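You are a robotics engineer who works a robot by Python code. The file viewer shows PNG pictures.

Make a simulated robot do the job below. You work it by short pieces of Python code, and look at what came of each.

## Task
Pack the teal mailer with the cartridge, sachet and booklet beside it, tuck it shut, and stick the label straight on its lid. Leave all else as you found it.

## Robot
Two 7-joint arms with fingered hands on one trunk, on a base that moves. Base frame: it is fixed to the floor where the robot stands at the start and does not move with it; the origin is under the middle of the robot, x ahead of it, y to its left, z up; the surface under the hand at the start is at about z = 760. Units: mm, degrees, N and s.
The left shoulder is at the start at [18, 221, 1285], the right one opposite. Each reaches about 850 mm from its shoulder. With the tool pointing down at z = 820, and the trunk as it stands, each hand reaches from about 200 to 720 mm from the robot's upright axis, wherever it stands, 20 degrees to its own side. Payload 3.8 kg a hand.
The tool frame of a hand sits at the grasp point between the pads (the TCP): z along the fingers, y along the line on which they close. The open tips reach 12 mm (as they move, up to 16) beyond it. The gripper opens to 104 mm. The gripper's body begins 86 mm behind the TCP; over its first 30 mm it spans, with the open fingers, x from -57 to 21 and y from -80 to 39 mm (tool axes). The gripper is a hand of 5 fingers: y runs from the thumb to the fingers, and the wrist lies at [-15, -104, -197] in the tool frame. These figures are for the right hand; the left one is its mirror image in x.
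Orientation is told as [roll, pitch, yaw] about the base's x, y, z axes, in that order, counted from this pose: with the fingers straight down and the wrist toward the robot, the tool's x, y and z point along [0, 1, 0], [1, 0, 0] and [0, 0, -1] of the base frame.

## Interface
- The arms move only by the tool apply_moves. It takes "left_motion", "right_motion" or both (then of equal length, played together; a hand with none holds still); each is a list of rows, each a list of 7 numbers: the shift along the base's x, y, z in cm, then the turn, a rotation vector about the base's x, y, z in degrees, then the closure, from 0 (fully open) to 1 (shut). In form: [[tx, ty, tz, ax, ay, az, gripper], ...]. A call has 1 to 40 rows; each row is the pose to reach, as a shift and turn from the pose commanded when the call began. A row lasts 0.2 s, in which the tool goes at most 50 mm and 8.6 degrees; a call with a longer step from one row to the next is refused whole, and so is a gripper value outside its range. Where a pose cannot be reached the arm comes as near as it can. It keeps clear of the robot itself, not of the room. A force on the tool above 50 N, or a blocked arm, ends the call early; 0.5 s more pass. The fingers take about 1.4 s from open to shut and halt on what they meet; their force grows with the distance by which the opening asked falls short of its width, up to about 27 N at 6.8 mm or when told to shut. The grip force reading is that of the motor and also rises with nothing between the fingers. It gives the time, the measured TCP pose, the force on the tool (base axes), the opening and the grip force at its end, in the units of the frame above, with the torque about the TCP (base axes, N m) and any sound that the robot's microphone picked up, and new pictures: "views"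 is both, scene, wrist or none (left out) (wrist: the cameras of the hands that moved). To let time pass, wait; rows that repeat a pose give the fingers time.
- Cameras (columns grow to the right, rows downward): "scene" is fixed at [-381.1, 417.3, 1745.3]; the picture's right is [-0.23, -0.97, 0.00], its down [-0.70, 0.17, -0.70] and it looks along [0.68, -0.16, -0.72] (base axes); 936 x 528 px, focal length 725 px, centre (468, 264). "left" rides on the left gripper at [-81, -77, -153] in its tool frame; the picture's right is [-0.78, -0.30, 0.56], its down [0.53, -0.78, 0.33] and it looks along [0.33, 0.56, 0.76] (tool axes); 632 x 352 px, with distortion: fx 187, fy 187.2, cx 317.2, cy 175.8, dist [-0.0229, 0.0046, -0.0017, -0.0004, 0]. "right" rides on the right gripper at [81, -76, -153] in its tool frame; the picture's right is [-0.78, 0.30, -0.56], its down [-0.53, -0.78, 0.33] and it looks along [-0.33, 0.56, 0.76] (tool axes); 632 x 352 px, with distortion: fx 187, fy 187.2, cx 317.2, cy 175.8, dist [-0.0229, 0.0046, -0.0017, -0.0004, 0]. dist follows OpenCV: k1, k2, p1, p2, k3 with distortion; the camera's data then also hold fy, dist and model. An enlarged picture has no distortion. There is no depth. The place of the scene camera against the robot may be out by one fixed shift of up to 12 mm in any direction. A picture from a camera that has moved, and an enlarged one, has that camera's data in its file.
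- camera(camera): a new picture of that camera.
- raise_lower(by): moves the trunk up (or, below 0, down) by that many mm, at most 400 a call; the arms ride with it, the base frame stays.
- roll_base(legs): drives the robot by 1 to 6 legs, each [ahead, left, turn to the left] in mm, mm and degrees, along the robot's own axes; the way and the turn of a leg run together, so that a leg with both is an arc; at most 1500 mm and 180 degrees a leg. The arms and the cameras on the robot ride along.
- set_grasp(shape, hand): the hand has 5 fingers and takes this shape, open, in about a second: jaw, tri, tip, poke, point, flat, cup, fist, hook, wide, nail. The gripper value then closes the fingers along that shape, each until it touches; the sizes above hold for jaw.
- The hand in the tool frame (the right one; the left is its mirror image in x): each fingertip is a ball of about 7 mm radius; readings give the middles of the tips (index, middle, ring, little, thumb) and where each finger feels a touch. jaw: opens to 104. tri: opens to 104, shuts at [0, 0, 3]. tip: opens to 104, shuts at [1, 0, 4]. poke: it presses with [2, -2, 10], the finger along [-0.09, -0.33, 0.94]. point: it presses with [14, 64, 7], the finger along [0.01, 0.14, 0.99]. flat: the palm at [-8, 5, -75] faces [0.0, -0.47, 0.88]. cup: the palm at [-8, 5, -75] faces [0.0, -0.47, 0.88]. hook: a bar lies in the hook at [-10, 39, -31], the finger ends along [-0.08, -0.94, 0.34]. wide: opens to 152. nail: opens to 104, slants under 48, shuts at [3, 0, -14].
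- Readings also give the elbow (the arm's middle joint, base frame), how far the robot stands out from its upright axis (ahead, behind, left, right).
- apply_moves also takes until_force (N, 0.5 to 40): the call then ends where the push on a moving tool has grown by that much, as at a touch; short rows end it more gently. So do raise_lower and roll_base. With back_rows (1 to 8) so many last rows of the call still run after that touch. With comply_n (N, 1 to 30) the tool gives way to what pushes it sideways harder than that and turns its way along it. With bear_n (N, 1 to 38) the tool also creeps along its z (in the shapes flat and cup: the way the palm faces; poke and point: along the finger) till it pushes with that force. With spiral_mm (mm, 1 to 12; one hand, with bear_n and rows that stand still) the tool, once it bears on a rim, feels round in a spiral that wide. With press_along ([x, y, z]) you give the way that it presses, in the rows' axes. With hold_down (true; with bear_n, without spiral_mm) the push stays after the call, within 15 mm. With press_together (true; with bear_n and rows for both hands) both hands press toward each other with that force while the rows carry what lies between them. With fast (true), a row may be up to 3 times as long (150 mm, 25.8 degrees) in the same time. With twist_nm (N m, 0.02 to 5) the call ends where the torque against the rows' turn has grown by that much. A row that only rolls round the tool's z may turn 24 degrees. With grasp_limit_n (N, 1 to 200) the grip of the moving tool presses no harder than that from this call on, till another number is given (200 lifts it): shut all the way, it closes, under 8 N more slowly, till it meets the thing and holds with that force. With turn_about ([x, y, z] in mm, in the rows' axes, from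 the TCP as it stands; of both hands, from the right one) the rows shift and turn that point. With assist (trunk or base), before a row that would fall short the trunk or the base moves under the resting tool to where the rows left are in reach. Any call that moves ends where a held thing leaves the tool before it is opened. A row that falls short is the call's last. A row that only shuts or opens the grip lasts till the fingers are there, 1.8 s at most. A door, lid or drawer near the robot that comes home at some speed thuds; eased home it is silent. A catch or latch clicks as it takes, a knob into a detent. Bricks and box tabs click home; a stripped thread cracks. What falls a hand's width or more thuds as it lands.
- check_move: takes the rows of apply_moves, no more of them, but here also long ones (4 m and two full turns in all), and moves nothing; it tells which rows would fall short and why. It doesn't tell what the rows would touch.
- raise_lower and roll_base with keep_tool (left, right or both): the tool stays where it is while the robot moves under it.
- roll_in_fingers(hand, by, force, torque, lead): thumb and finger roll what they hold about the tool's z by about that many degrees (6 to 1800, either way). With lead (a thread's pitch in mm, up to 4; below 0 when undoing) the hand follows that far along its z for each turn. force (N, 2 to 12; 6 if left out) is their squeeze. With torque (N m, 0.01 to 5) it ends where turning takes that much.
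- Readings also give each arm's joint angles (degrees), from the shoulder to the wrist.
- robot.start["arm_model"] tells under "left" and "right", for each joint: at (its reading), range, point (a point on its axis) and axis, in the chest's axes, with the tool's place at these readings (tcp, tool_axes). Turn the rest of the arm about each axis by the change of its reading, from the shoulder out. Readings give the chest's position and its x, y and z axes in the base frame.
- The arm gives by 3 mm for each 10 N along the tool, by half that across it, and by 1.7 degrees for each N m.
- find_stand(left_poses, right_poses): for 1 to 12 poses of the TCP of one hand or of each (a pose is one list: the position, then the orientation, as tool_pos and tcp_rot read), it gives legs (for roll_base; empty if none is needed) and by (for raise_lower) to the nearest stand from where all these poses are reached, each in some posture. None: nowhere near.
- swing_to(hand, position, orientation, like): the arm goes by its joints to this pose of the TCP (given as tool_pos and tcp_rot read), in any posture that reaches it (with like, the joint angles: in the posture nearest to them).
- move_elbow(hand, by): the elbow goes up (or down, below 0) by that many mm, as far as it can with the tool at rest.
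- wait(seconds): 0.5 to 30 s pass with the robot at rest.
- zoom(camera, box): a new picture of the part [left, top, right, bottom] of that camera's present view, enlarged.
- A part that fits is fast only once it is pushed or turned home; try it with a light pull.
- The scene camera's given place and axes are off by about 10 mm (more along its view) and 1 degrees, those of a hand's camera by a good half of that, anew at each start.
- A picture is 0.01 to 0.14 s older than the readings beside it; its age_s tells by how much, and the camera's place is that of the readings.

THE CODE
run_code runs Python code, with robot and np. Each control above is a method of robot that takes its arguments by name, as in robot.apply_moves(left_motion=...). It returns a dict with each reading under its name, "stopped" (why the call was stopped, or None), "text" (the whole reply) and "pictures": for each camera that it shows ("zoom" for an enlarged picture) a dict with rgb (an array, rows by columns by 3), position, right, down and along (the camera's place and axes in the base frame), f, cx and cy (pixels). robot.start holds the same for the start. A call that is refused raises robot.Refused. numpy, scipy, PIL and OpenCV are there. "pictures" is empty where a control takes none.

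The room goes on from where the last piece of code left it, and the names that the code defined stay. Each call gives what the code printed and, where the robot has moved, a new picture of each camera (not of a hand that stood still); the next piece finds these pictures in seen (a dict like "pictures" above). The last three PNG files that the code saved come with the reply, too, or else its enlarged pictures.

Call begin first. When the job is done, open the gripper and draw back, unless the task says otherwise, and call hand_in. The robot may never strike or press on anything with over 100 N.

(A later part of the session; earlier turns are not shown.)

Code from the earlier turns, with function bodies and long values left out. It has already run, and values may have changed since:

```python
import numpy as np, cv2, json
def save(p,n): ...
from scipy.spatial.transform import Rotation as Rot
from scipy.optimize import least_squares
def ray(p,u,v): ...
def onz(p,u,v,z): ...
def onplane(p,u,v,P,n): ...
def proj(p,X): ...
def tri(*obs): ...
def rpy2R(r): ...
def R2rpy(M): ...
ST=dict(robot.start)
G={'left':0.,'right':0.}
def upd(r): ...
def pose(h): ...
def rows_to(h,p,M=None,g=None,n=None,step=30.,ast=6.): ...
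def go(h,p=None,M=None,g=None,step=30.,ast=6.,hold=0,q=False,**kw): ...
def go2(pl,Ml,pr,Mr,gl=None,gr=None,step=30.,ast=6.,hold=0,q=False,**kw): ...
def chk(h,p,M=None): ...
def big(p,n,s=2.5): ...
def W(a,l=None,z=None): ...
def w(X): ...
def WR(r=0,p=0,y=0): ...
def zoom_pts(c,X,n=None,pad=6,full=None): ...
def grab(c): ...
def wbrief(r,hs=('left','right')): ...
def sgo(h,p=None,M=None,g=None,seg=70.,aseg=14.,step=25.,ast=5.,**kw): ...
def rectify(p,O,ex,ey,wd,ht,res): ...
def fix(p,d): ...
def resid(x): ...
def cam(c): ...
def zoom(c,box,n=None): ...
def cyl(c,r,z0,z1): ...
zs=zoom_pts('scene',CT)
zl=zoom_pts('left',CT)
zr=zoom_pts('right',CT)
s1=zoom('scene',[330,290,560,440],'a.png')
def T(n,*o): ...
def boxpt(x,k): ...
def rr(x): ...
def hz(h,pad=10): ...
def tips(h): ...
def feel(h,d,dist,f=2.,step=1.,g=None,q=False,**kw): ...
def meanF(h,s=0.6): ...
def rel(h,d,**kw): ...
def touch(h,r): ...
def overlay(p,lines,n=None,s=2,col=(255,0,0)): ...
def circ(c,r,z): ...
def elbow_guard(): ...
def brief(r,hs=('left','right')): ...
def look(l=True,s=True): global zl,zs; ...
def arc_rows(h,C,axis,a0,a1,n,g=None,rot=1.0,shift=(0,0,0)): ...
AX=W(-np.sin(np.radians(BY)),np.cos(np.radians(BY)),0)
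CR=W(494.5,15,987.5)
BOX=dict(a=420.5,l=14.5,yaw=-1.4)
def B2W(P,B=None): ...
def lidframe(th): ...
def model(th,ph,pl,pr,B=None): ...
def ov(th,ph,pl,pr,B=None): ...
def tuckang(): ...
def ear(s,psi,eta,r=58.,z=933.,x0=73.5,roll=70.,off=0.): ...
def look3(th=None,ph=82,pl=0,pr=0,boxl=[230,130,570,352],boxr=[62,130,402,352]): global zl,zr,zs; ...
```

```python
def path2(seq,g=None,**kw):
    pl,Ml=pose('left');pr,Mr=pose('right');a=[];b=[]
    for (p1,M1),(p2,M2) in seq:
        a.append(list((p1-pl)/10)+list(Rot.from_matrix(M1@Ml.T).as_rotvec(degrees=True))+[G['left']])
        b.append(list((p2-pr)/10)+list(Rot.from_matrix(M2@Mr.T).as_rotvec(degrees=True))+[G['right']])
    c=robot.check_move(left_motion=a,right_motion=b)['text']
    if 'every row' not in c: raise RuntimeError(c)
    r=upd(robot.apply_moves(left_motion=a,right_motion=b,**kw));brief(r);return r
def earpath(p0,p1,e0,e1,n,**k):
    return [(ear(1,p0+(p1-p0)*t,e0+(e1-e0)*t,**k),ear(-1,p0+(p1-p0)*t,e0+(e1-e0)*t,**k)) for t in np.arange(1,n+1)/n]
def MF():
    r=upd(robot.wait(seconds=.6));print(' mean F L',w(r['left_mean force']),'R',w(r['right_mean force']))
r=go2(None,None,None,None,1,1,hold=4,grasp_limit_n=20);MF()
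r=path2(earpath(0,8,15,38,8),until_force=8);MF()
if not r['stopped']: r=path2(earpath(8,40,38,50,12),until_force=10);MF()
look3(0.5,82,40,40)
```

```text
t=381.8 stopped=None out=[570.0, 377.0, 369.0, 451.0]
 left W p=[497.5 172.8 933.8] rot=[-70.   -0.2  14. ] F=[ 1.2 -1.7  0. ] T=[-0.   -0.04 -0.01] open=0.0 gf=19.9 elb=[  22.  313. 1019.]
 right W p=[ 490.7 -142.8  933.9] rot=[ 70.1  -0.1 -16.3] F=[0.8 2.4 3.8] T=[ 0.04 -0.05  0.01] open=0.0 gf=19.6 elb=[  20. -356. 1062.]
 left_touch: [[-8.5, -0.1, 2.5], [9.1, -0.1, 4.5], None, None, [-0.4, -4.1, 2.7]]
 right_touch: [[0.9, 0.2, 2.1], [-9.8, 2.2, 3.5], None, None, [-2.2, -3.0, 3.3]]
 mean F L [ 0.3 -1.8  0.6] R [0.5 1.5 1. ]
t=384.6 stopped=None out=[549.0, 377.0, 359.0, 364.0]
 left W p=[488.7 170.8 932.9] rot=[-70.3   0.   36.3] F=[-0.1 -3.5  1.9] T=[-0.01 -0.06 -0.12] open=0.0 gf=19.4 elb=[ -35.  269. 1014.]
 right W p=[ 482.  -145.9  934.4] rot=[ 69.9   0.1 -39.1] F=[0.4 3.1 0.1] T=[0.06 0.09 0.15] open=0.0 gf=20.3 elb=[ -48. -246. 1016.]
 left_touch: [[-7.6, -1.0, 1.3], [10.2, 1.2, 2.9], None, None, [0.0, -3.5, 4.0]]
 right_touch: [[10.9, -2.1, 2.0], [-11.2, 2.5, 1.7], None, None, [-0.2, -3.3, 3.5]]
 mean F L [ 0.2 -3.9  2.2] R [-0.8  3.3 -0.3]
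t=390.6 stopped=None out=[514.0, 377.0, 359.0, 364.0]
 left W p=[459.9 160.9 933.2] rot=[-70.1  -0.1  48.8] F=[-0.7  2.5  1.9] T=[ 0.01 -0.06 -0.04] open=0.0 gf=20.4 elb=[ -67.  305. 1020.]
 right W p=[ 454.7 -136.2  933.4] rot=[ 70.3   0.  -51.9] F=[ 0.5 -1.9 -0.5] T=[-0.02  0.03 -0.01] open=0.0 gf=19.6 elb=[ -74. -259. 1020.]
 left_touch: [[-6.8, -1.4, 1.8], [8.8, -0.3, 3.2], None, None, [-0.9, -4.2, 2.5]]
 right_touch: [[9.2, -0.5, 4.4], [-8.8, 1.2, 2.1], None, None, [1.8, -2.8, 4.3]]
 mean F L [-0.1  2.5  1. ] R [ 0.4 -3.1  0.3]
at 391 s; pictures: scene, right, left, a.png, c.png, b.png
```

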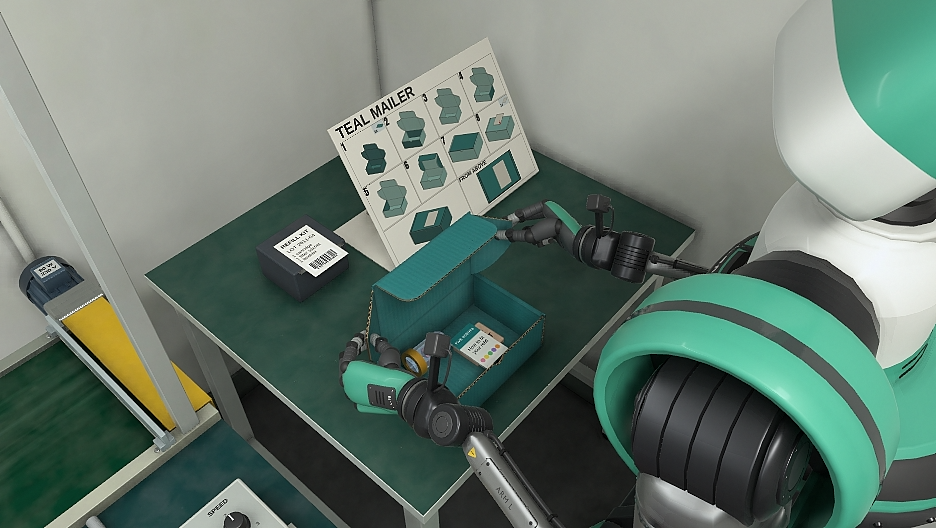

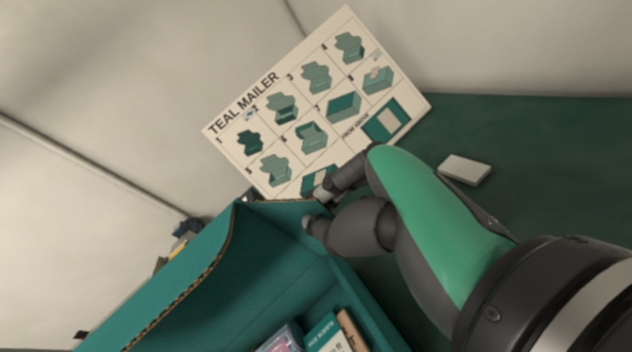

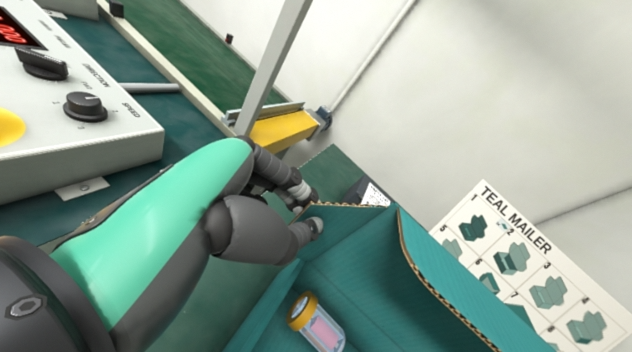

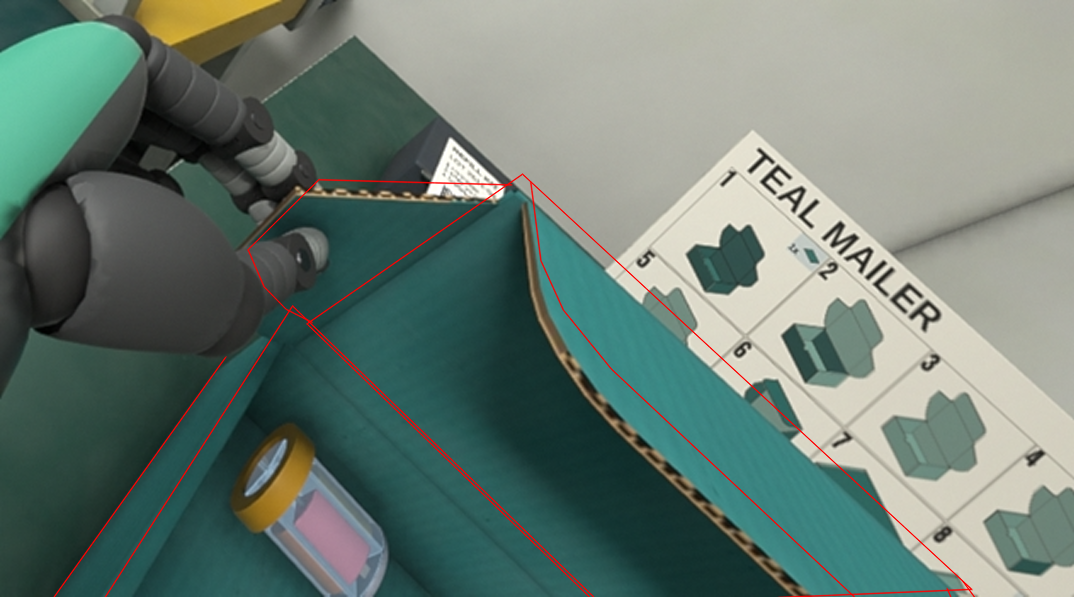

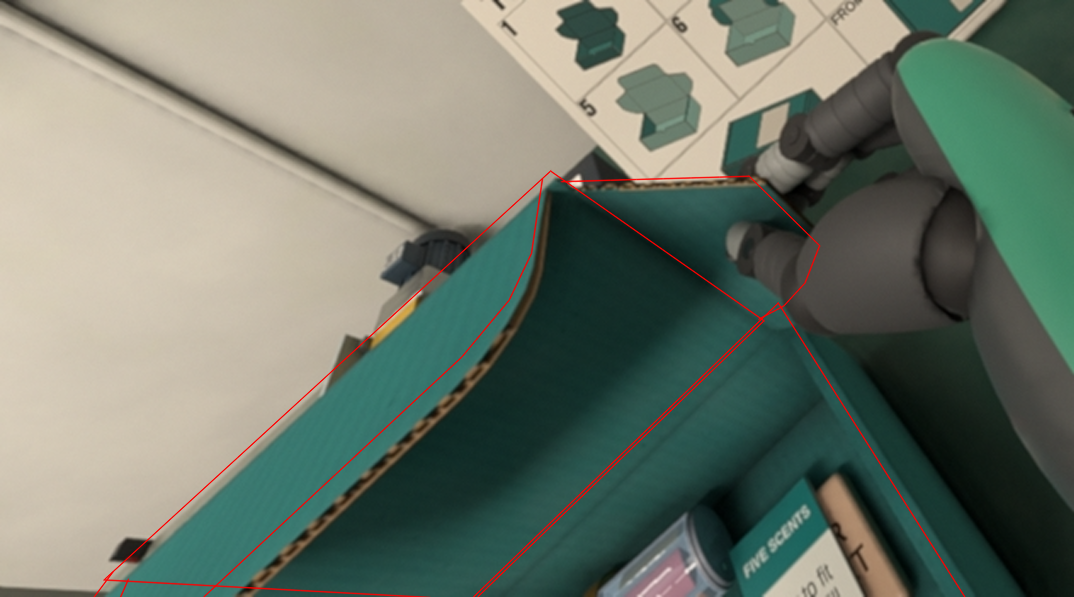

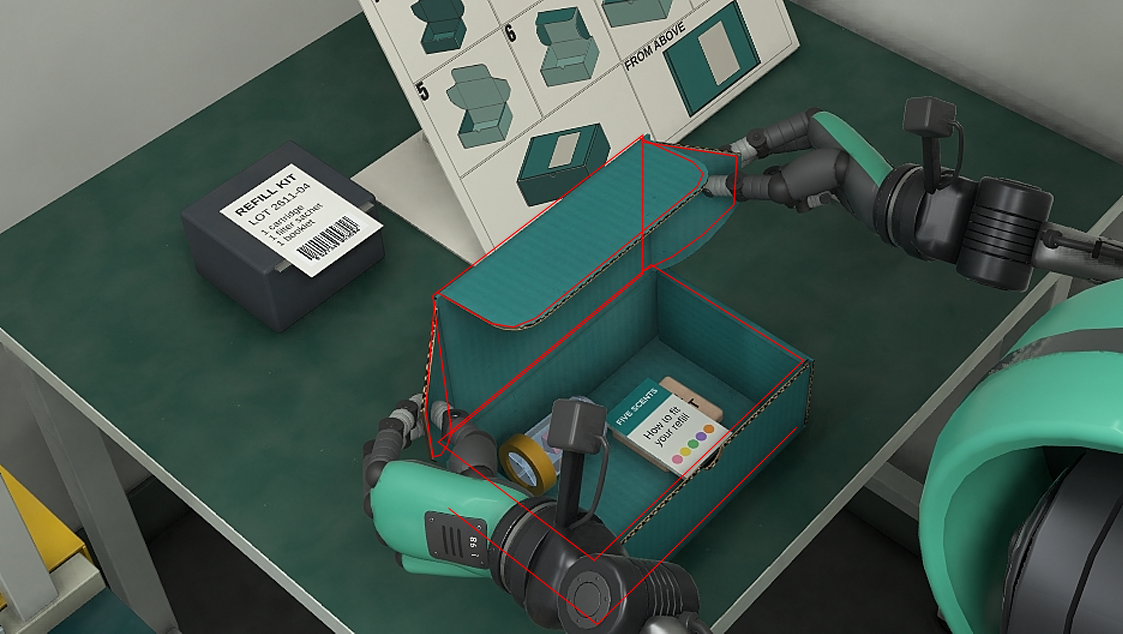

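```python
for s in(1,-1):
    p,M=ear(s,95,70);print(w(p+M@np.array([15*s,-104,-197])),w(p+M@np.array([-81*s,-76,-153])))
r=path2(earpath(40,70,50,60,10),until_force=10,grasp_limit_n=12);MF()
if not r['stopped']: r=path2(earpath(70,95,60,70,10),until_force=10);MF()
look3(0.5,82,95,95)
```

```text
[223.5  83.6 986.3] [ 302.8   82.6 1061.4]
[220.4 -44.9 986.3] [ 299.6  -47.8 1061.4]
t=393.8 stopped=None out=[497.0, 377.0, 359.0, 364.0]
 left W p=[443.7 138.2 931.9] rot=[-69.5  -0.   58.7] F=[-1.   3.   0.3] T=[0.01 0.02 0.07] open=1.0 gf=11.8 elb=[ -67.  296. 1020.]
 right W p=[ 434.  -106.8  933.5] rot=[ 69.9  -0.1 -61.7] F=[-0.3 -4.8  0.9] T=[ 0.12  0.02 -0.13] open=0.0 gf=11.8 elb=[ -80. -246. 1022.]
 left_touch: [[-7.1, -0.7, 4.1], [6.2, -1.5, 8.0], None, None, [-0.4, -6.1, 1.3]]
 right_touch: [[12.5, 0.5, 5.2], [-7.8, -0.8, 4.6], None, None, [4.0, -4.1, 1.9]]
 mean F L [-1.3  3.   2. ] R [-0.1 -3.8  1.1]
t=397.1 stopped=None out=[494.0, 377.0, 359.0, 364.0]
 left W p=[437.7 114.5 931.5] rot=[-69.7   0.   69.9] F=[-1.4 10.4  1.9] T=[0.11 0.18 0.48] open=0.0 gf=12.0 elb=[ -49.  260. 1014.]
 right W p=[435.7 -87.4 932.7] rot=[ 70.4   0.  -72.2] F=[ 0.3 -9.5  0.1] T=[ 0.17 -0.08 -0.43] open=0.0 gf=11.8 elb=[ -55. -217. 1012.]
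 left_touch: [[-9.0, 2.1, 6.4], [2.8, 1.9, 12.0], None, None, [-0.2, -11.6, -8.5]]
 right_touch: [[13.5, 2.6, 5.8], [-8.0, 0.1, 6.3], None, None, [3.2, -7.0, -5.7]]
 mean F L [-1.4  9.6  1.1] R [-0.2 -9.8  0.9]
at 398 s; pictures: scene, right, left, a.png, c.png, b.png
```

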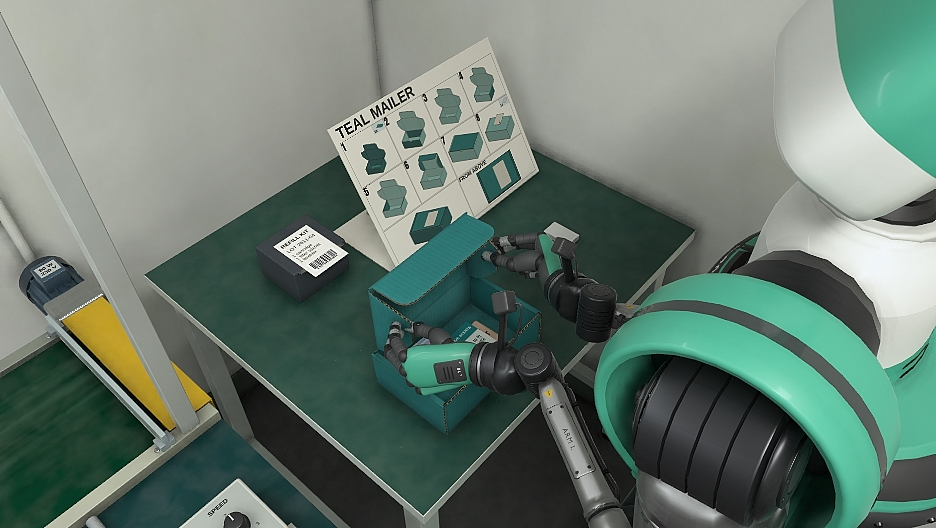

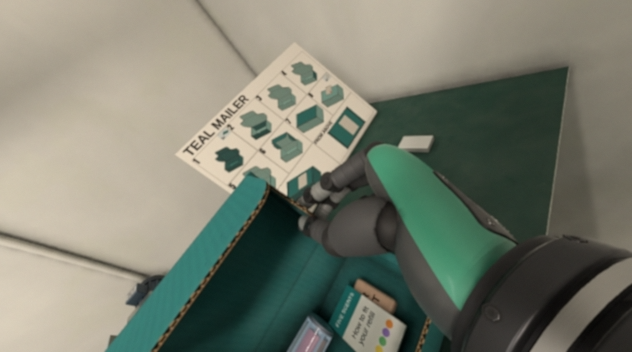

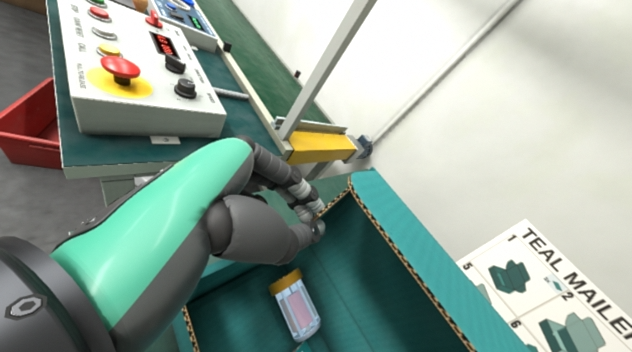

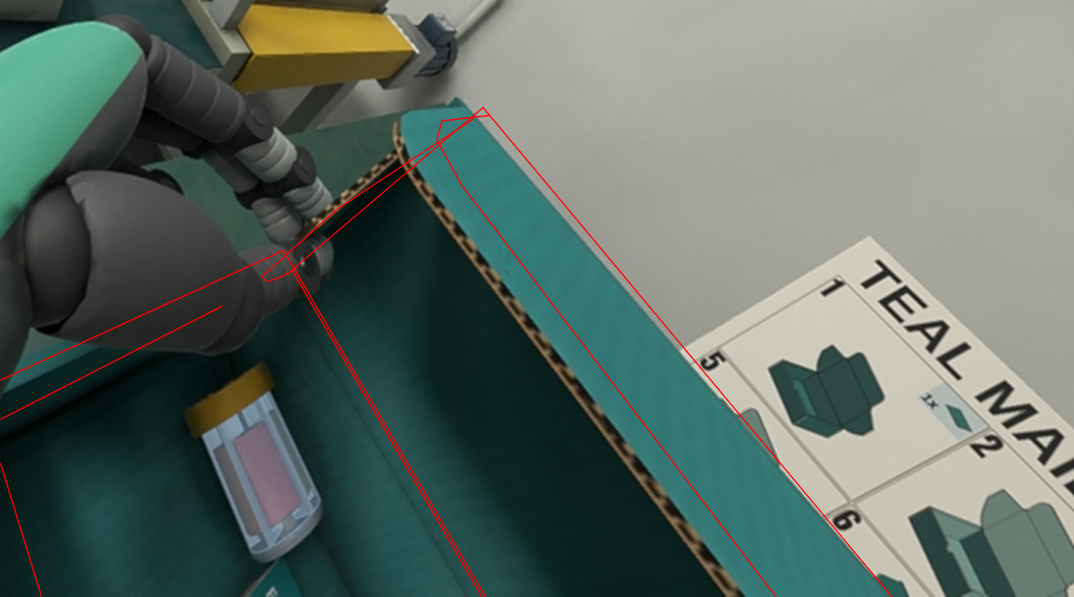

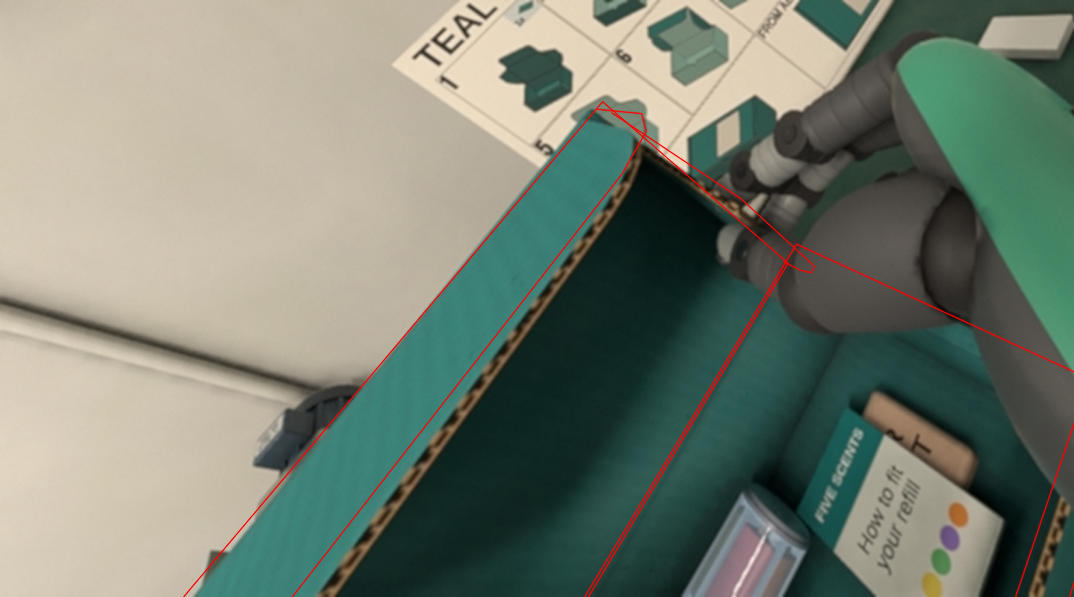

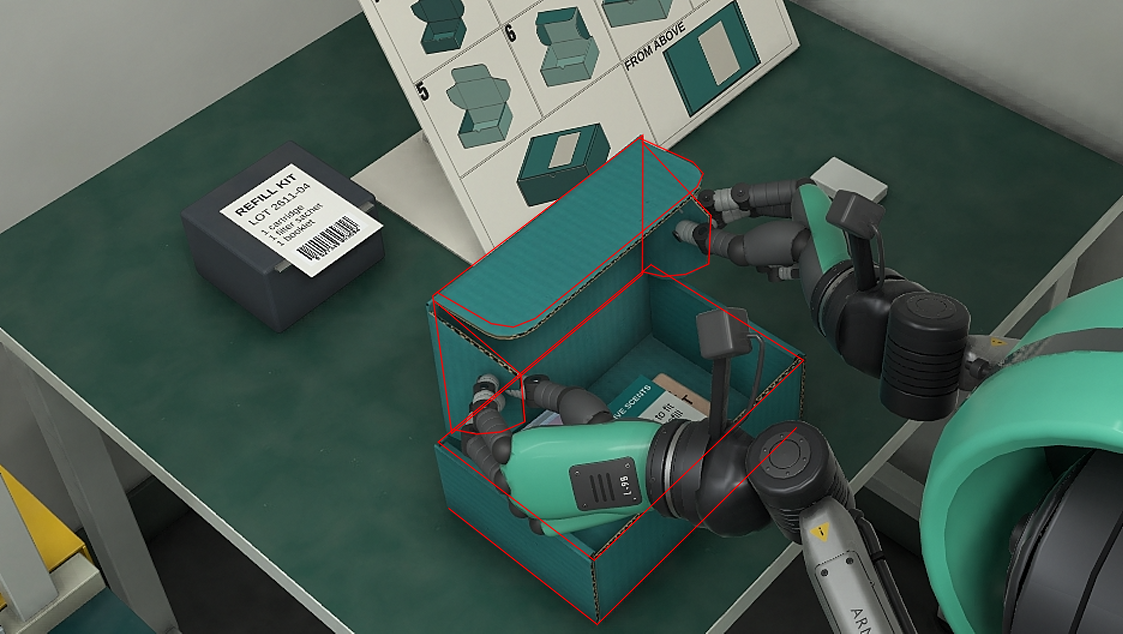

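```python
r=path2(earpath(95,75,70,62,7));MF()
r=path2(earpath(75,60,62,55,6));MF()
r=go2(None,None,None,None,0.6,0.6,hold=2)
r=go2(*ear(1,58,50,r=115),*ear(-1,58,50,r=115),step=8)
r=go2(*ear(1,35,25,r=130,z=950),*ear(-1,35,25,r=130,z=950),step=12,ast=4)
look3(2,82,60,60,boxl=[250,100,632,352],boxr=[0,100,382,352])
```

```text
t=399.5 stopped=None out=[499.0, 377.0, 359.0, 364.0]
 left W p=[443.1 129.9 933. ] rot=[-70.2   0.4  60.2] F=[1.9 4.1 1.2] T=[ 0.02 -0.02  0.23] open=0.0 gf=12.6 elb=[ -49.  313. 1019.]
 right W p=[435.7 -99.2 934.2] rot=[ 69.8   0.2 -62.8] F=[-0.2 -5.6 -0.4] T=[ 0.16  0.   -0.2 ] open=0.0 gf=12.0 elb=[ -64. -263. 1021.]
 left_touch: [[-9.3, 2.0, 5.5], [3.9, 1.9, 10.5], None, None, [1.4, -7.7, -6.4]]
 right_touch: [[13.5, 1.2, 6.0], [-8.3, -0.7, 4.6], None, None, [1.4, -5.9, -0.7]]
 mean F L [ 0.9  4.7 -0.2] R [-0.5 -4.7  0.1]
t=401.9 stopped=None out=[500.0, 377.0, 394.0, 397.0]
 left W p=[446.3 143.  932.5] rot=[-69.9   0.   52.8] F=[-0.1  0.8  0.5] T=[-0.01 -0.03  0.06] open=0.0 gf=11.7 elb=[ -47.  346. 1028.]
 right W p=[ 439.6 -115.4  931.4] rot=[ 69.7  -0.1 -55.8] F=[ 0.1 -1.7 -0.8] T=[ 0.08  0.12 -0.08] open=0.0 gf=11.7 elb=[ -60. -300. 1030.]
 left_touch: [[-7.8, 0.1, 4.5], [9.0, -2.2, 5.5], None, None, [0.7, -5.3, 1.7]]
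 right_touch: [[13.3, -1.2, 5.1], [-8.1, -1.6, 4.6], None, None, [2.5, -4.3, 2.8]]
 mean F L [-0.5  1.1 -0.1] R [-0.  -1.4 -0.2]
t=404.4 stopped=None out=[516.0, 377.0, 394.0, 397.0]
 left W p=[446.4 142.7 932.4] rot=[-69.9   0.1  52.8] F=[-0.1  1.2 -0.1] T=[0.   0.   0.01] open=41.9 gf=0.1 elb=[ -47.  346. 1028.]
 right W p=[ 439.7 -115.5  931. ] rot=[ 69.8  -0.2 -55.7] F=[-0.   0.6  0.3] T=[ 0.02  0.01 -0.01] open=42.6 gf=0.0 elb=[ -61. -300. 1032.]
t=406.7 stopped=None out=[470.0, 377.0, 415.0, 412.0]
 left W p=[399.6 178.  931.9] rot=[-69.8  -0.1  48.6] F=[0.3 0.8 1. ] T=[ 0.02  0.02 -0.01] open=41.9 gf=0.1 elb=[-105.  365. 1049.]
 right W p=[ 392.3 -145.5  933.7] rot=[ 70.   -0.3 -51.5] F=[-0.2  0.4  0.2] T=[ 0.01  0.   -0.03] open=42.6 gf=0.0 elb=[-119. -317. 1052.]
t=408.6 stopped=None out=[509.0, 377.0, 523.0, 523.0]
 left W p=[425.5 222.8 951.4] rot=[-70.6   0.   23.9] F=[-0.7 -0.5 -1. ] T=[-0.    0.01 -0.02] open=41.9 gf=0.0 elb=[ -35.  469. 1113.]
 right W p=[ 414.1 -194.7  949.2] rot=[ 70.   0. -26.] F=[ 0.3 -0.7 -0.2] T=[-0.    0.01 -0.01] open=42.6 gf=0.0 elb=[ -57. -421. 1119.]
at 409 s; pictures: scene, right, left, a.png, c.png, b.png
```

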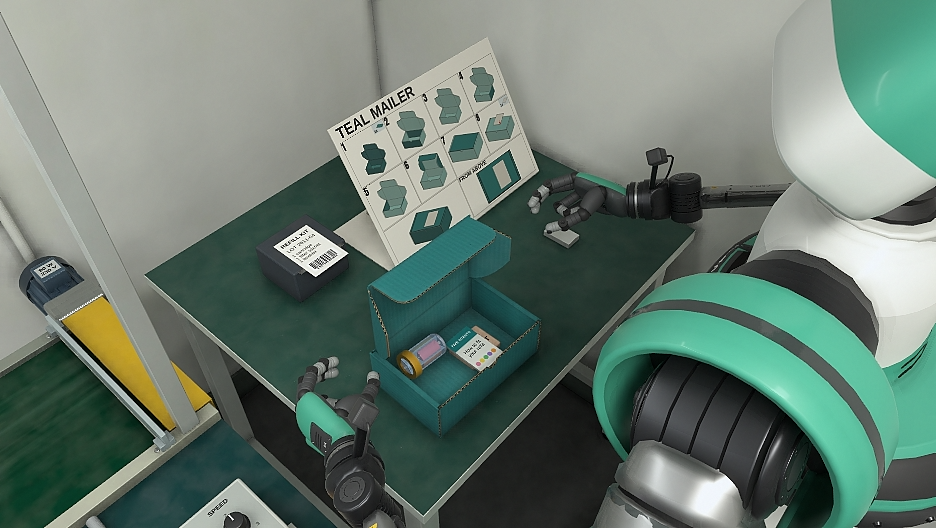

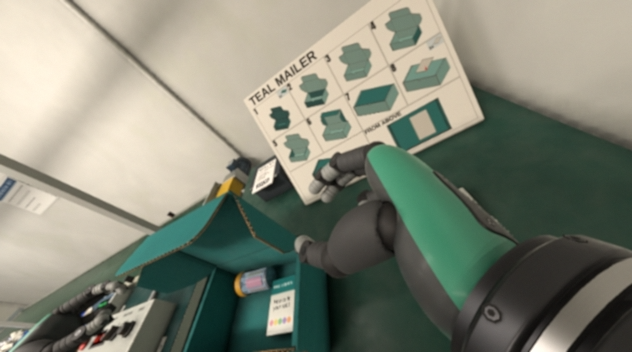

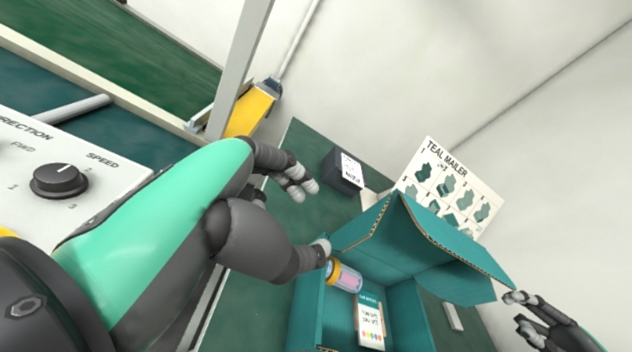

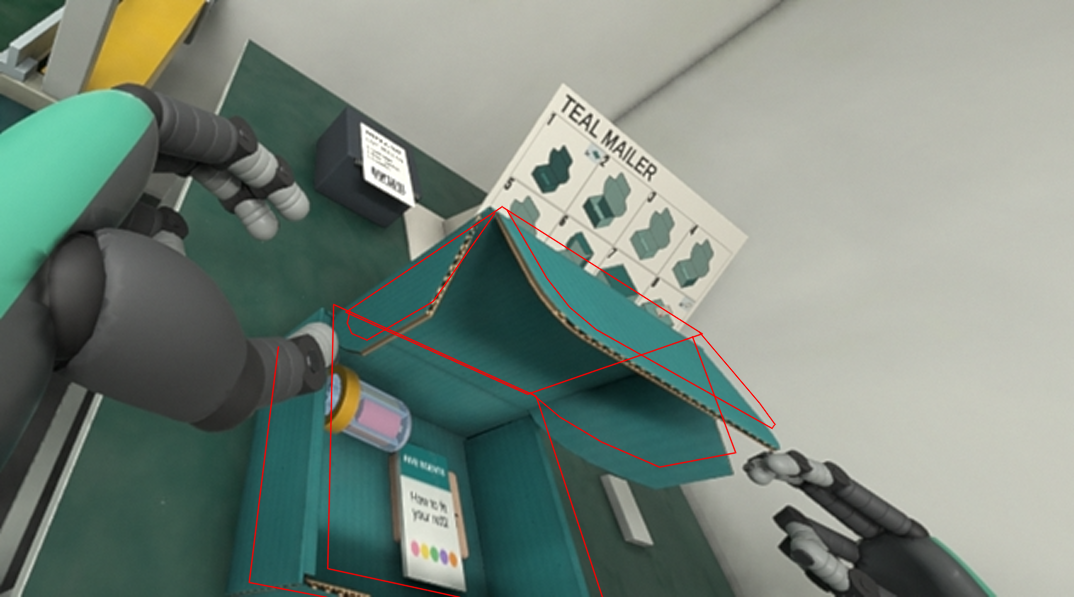

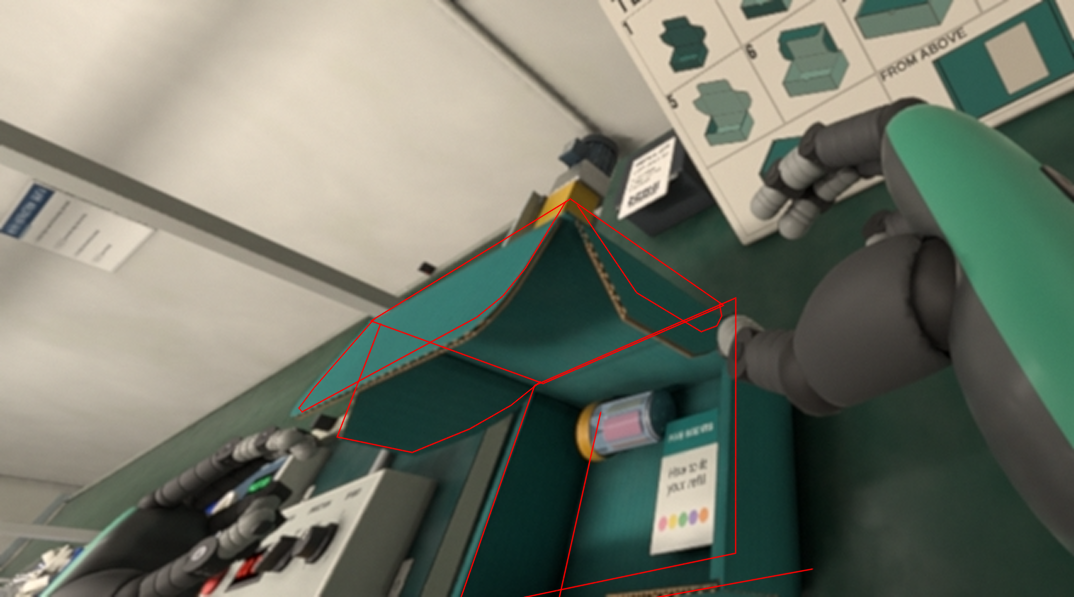

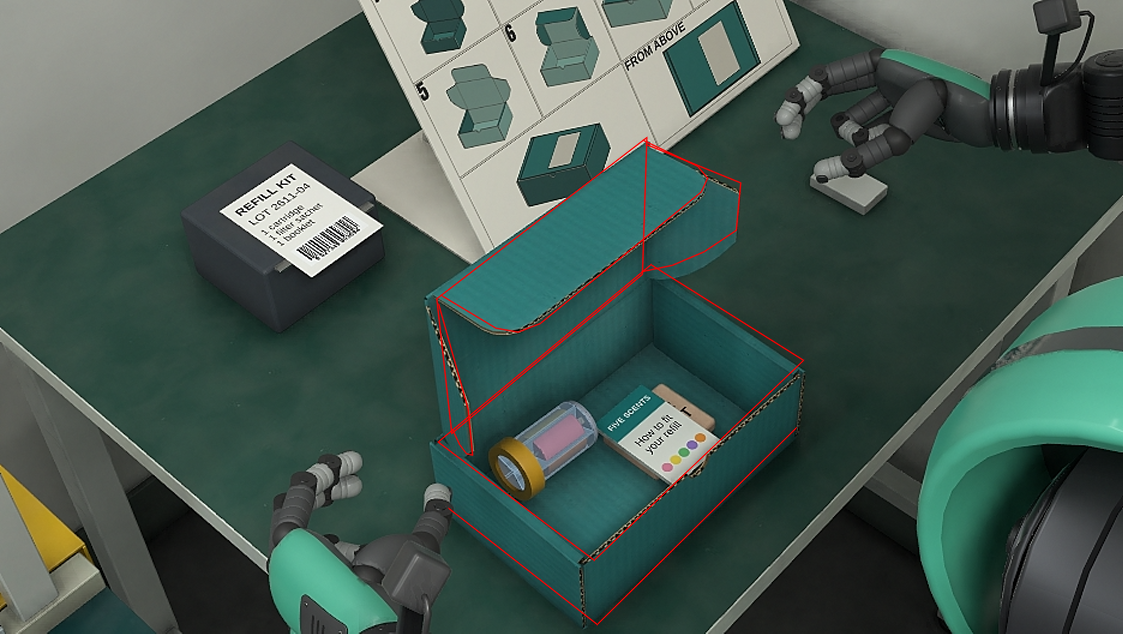

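```python
upd(robot.move_elbow(hand='right',by=-30));upd(robot.move_elbow(hand='left',by=-30))
for h in('left','right'):
    r=upd(robot.set_grasp(shape='poke',hand=h));G[h]=0;print(r[h+'_fingertips'])
brief(r)
s3=zoom('scene',[330,290,560,440],'a.png');s4=zoom('scene',[320,170,560,370],'b.png')
```

```text
[[-1.5, 3.2, 4.2], [9.2, -2.7, -45.0], [26.1, -7.3, -52.9], [37.9, -9.8, -57.5], [-11.8, -0.4, -37.1]]
[[1.7, 4.2, 3.9], [-8.7, -2.2, -42.0], [-24.8, -6.7, -50.1], [-38.4, -7.8, -57.2], [10.5, 0.1, -37.4]]
t=412.8 stopped=None out=[491.0, 377.0, 523.0, 523.0]
 left W p=[425.2 222.9 951.4] rot=[-70.5  -0.1  24. ] F=[ 0.1  0.3 -0.8] T=[-0.   -0.04 -0.05] open=0.1 gf=0.2 elb=[ -34.  469. 1113.]
 right W p=[ 413.6 -194.7  949.1] rot=[ 69.9  -0.  -26.2] F=[-0.6  0.4  0.8] T=[-0.04  0.02  0.  ] open=0.0 gf=0.1 elb=[ -56. -420. 1117.]
at 413 s; pictures: scene, right, left, a.png, b.png
```

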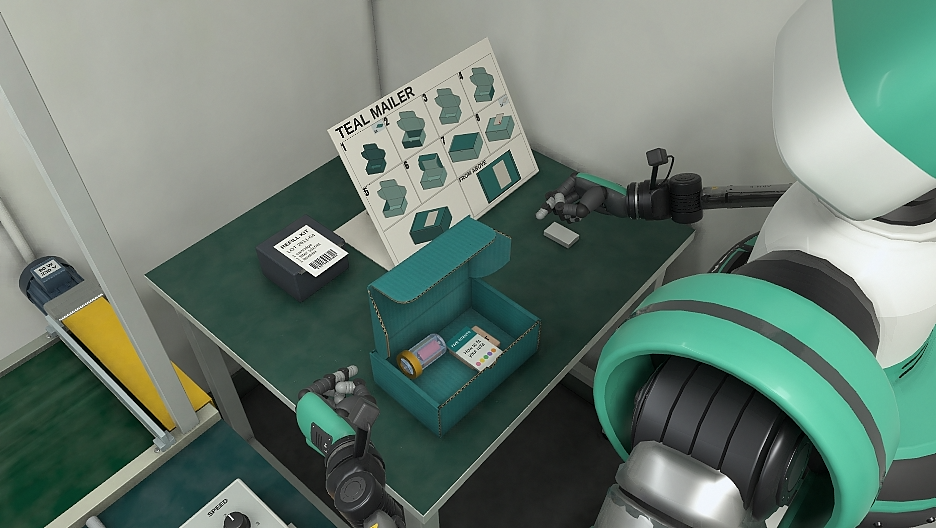

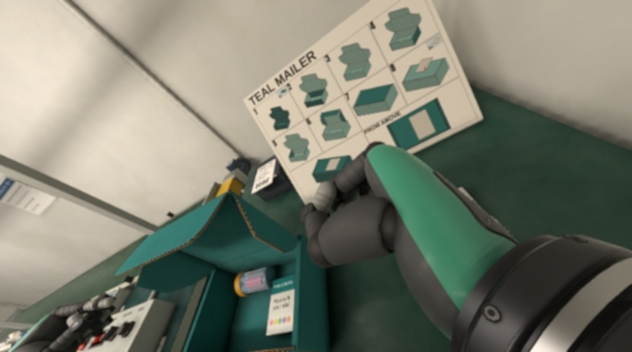

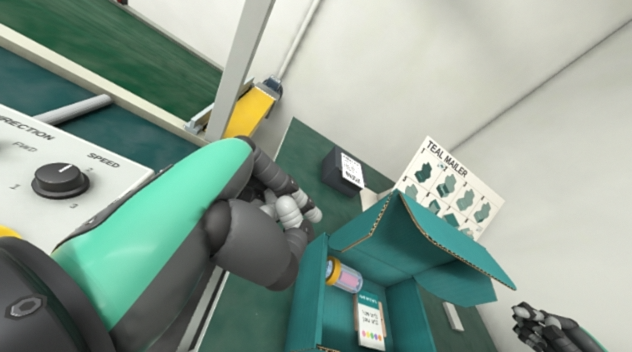

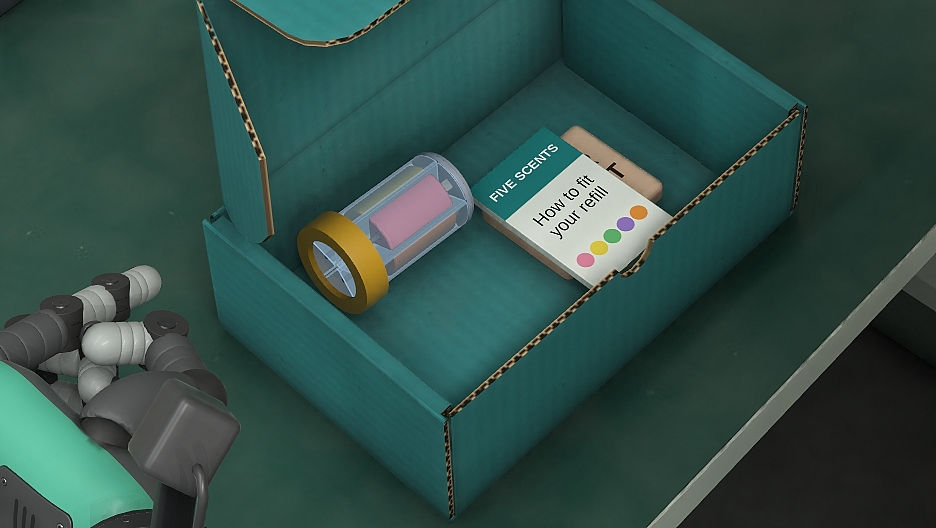

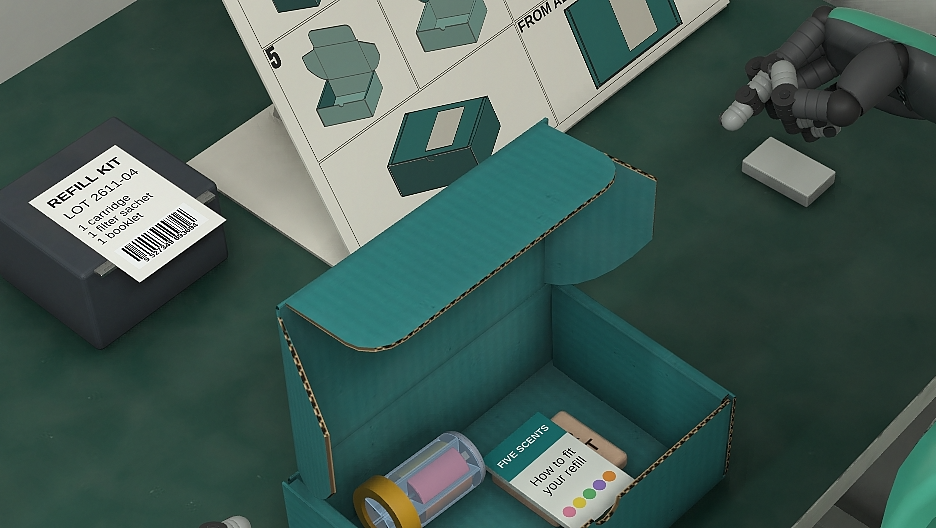

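```python
print(ST['left_joint angles'],ST['right_joint angles'])
ref=np.array([w(onz(s1,*uv,842)) for uv in[(462,405),(209,220),(803,84)]])
print(ref)
def boxpose(p,uvs,idx=(0,1,2)):
    cur=np.array([w(onz(p,*uv,842)) for uv in uvs])[:,:2];rf=ref[list(idx),:2]
    A=rf-rf.mean(0);Bq=cur-cur.mean(0);an=np.arctan2((A[:,0]*Bq[:,1]-A[:,1]*Bq[:,0]).sum(),(A*Bq).sum())
    Rm=np.array([[np.cos(an),-np.sin(an)],[np.sin(an),np.cos(an)]]);c=cur.mean(0)+Rm@(np.array([420.5,14.5])-rf.mean(0))
    print('res',np.abs(Bq-A@Rm.T).max().round(1));return dict(a=float(c[0].round(1)),l=float(c[1].round(1)),yaw=float((-1.4+np.degrees(an)).round(1)))
BOX=boxpose(s3,[(447,417),(203,222),(807,106)]);print(BOX)
def fitflaps(obs,x0):
    def pt(name,x):
        m=model(*x);return {'Ltip':m[2][1],'Llow':m[2][2],'Rtip':m[3][1],'Rlow':m[3][2],'CL':m[0][1],'CR':m[0][2]}[name]
    def f(x):
        out=[]
        for name,p,u,v in obs:
            o,d=ray(p,u,v);out+=list(np.cross(W(pt(name,[x[0],82,x[1],x[2]]))-o,d))
        return out
    s=least_squares(f,x0);print(s.x,np.std(s.fun));return s.x
x=fitflaps([('Ltip',s4,327,436),('Llow',s4,332,494),('Rtip',s4,656,181),('Rlow',s4,653,240),('CL',s4,281,306),('CR',s4,546,120),('Ltip',zl,431/1.7,316/1.7),('Llow',zl,364/1.7,353/1.7),('Rtip',zr,624/1.7,318/1.7),('Rlow',zr,694/1.7,355/1.7),('Ltip',zr,340/1.7,437/1.7),('Rtip',zl,731/1.7,475/1.7)],[3,60,60])
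look3(x[0],82,x[1],x[2],boxl=[250,100,632,352],boxr=[0,100,382,352])
```

```text
[-11.9, 51.8, -19.0, 106.2, -29.8, 1.9, 149.7] [-17.9, 51.4, -13.1, 107.4, -31.4, 2.5, 150.6]
[[ 350.8  132.2  842. ]
 [ 500.5  131.   842. ]
 [ 343.7 -100.7  842. ]]
res 0.5
{'a': 416.4, 'l': 20.4, 'yaw': -3.9}
[ 1.8 66.  62.2] 2.4304497229042137
at 413 s; pictures: a.png, c.png, b.png
```

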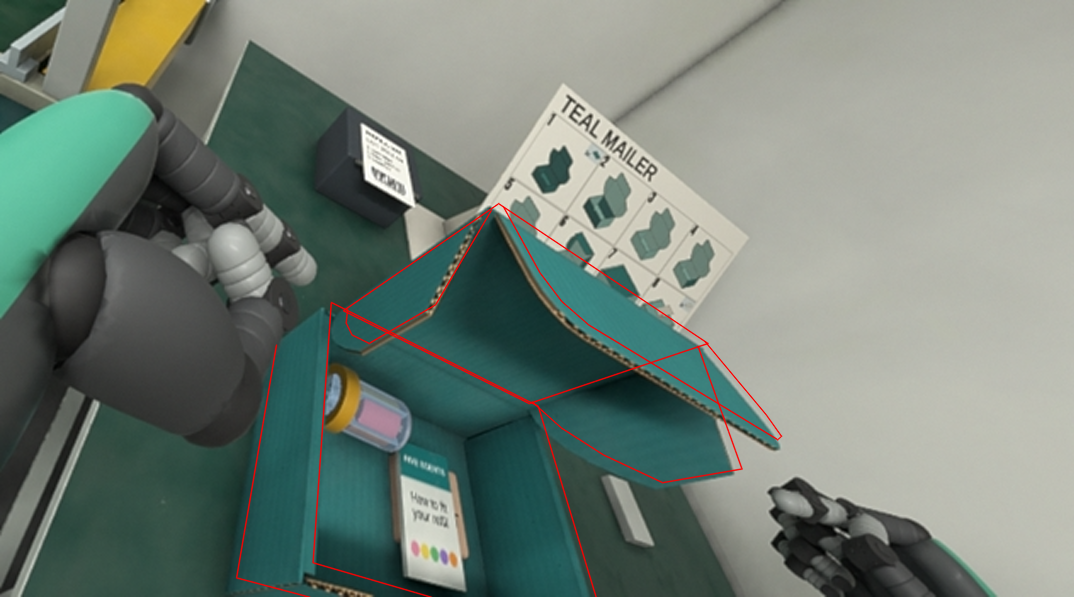

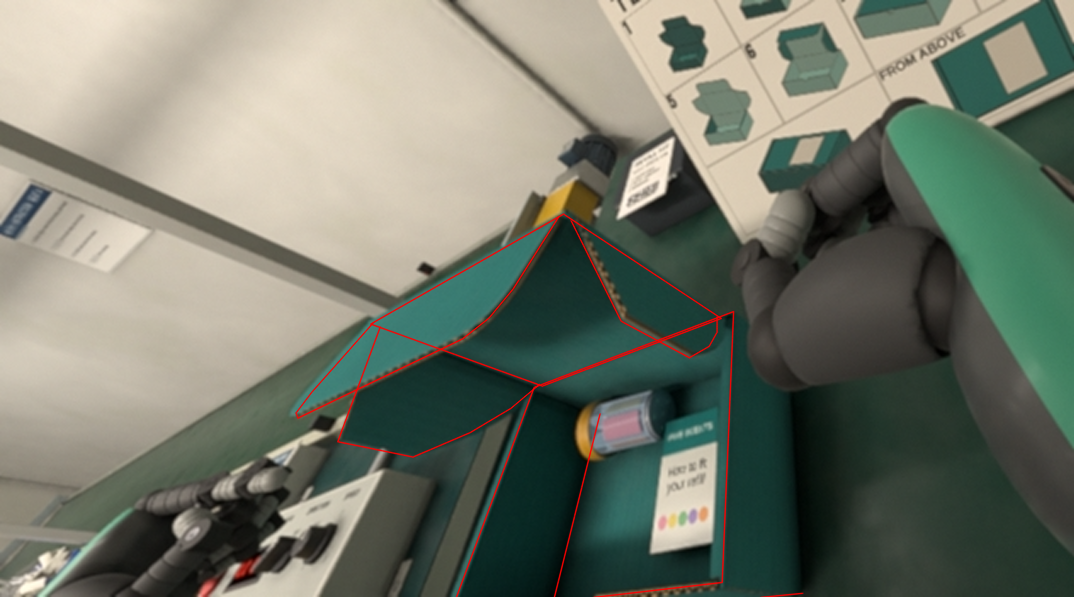

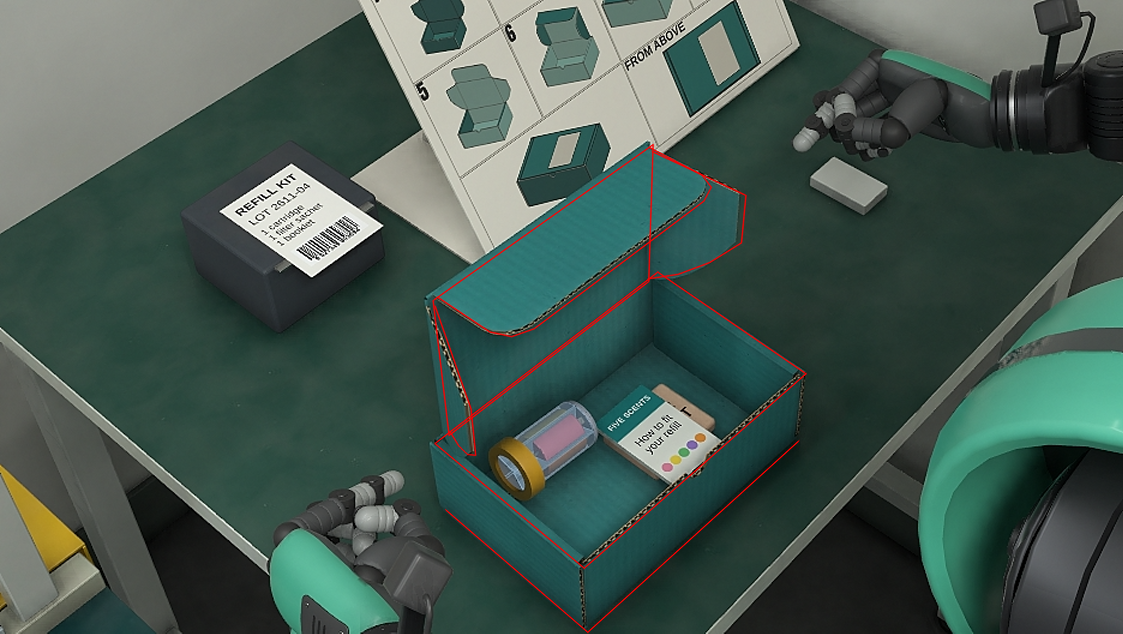

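```python
def sq(s,th,psi,uc=112.,ec=44.,off=0.,eta=10.,roll=62.):
    H,u,n=lidframe(th);y=np.array([0,s*1.,0]);c,sn=np.cos(np.radians(psi)),np.sin(np.radians(psi))
    F=H+103*y+uc*u+ec*(y*c+n*sn)+(8.5+off)*(y*sn-n*c)
    M=WR(-s*roll,0,BOX['yaw']+s*eta)
    return W(B2W(F))-M@np.array([-1.7*s,3.7,4.]),M
def sqpath(f,n): return [(sq(1,**f(t)),sq(-1,**f(t))) for t in np.arange(1,n+1)/n]
sgo('left',*sq(1,2,60,off=45),seg=30,aseg=6)
sgo('right',*sq(-1,2,60,off=45),seg=20,aseg=4)
print(ST['left_joint angles'],ST['right_joint angles'])
r=path2(sqpath(lambda t:dict(th=2,psi=60,off=45-41*t),8),until_force=2);elbow_guard()
print(robot.check_move(left_motion=rows_to('left',*sq(1,62,96,ec=40),n=10),right_motion=rows_to('right',*sq(-1,62,96,ec=40),n=10))['text'][:200])
look3(2,82,66,62,boxl=[250,100,632,352],boxr=[0,100,382,352])
```

```text
t=416.5 stopped=None out=[559.0, 377.0, 530.0, 523.0]
 left W p=[482.  189.  951.7] rot=[-62.1   0.    5.9] F=[ 0.1 -0.4 -0.5] T=[-0.02  0.02 -0.03] open=0.1 gf=0.2 elb=[  90.  484. 1169.]
  elbow lowered [ -29.6 -433.7 1131.9]
  elbow lowered [ -29.6 -433.7 1131.9]
  elbow lowered [ -29.6 -433.7 1131.9]
  elbow lowered [  -4.8 -441.3 1139.7]
  elbow lowered [  -4.8 -441.3 1139.7]
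  elbow lowered [  -4.8 -441.3 1139.7]
  elbow lowered [  23.9 -445.6 1160.9]
  elbow lowered [  23.9 -445.6 1160.9]
  elbow lowered [  23.9 -445.6 1160.9]
Traceback (most recent call last):
  File "code62", line 8, in <module>
    sgo('right',*sq(-1,2,60,off=45),seg=20,aseg=4)
    ~~~^^^^^^^^^^^^^^^^^^^^^^^^^^^^^^^^^^^^^^^^^^^
  File "code11", line 19, in sgo
    if h=='right': elbow_guard()
                   ~~~~~~~~~~~^^
  File "code33", line 6, in elbow_guard
    if w(ST['right_elbow'])[1]<-445 or ST['stands out'][3]>566: raise RuntimeError('near wall %s'%ST['stands out'])
                                                                ^^^^^^^^^^^^^^^^^^^^^^^^^^^^^^^^^^^^^^^^^^^^^^^^^^^
RuntimeError: near wall [559.0, 377.0, 530.0, 549.0]
at 423 s; pictures: scene, right, left
```

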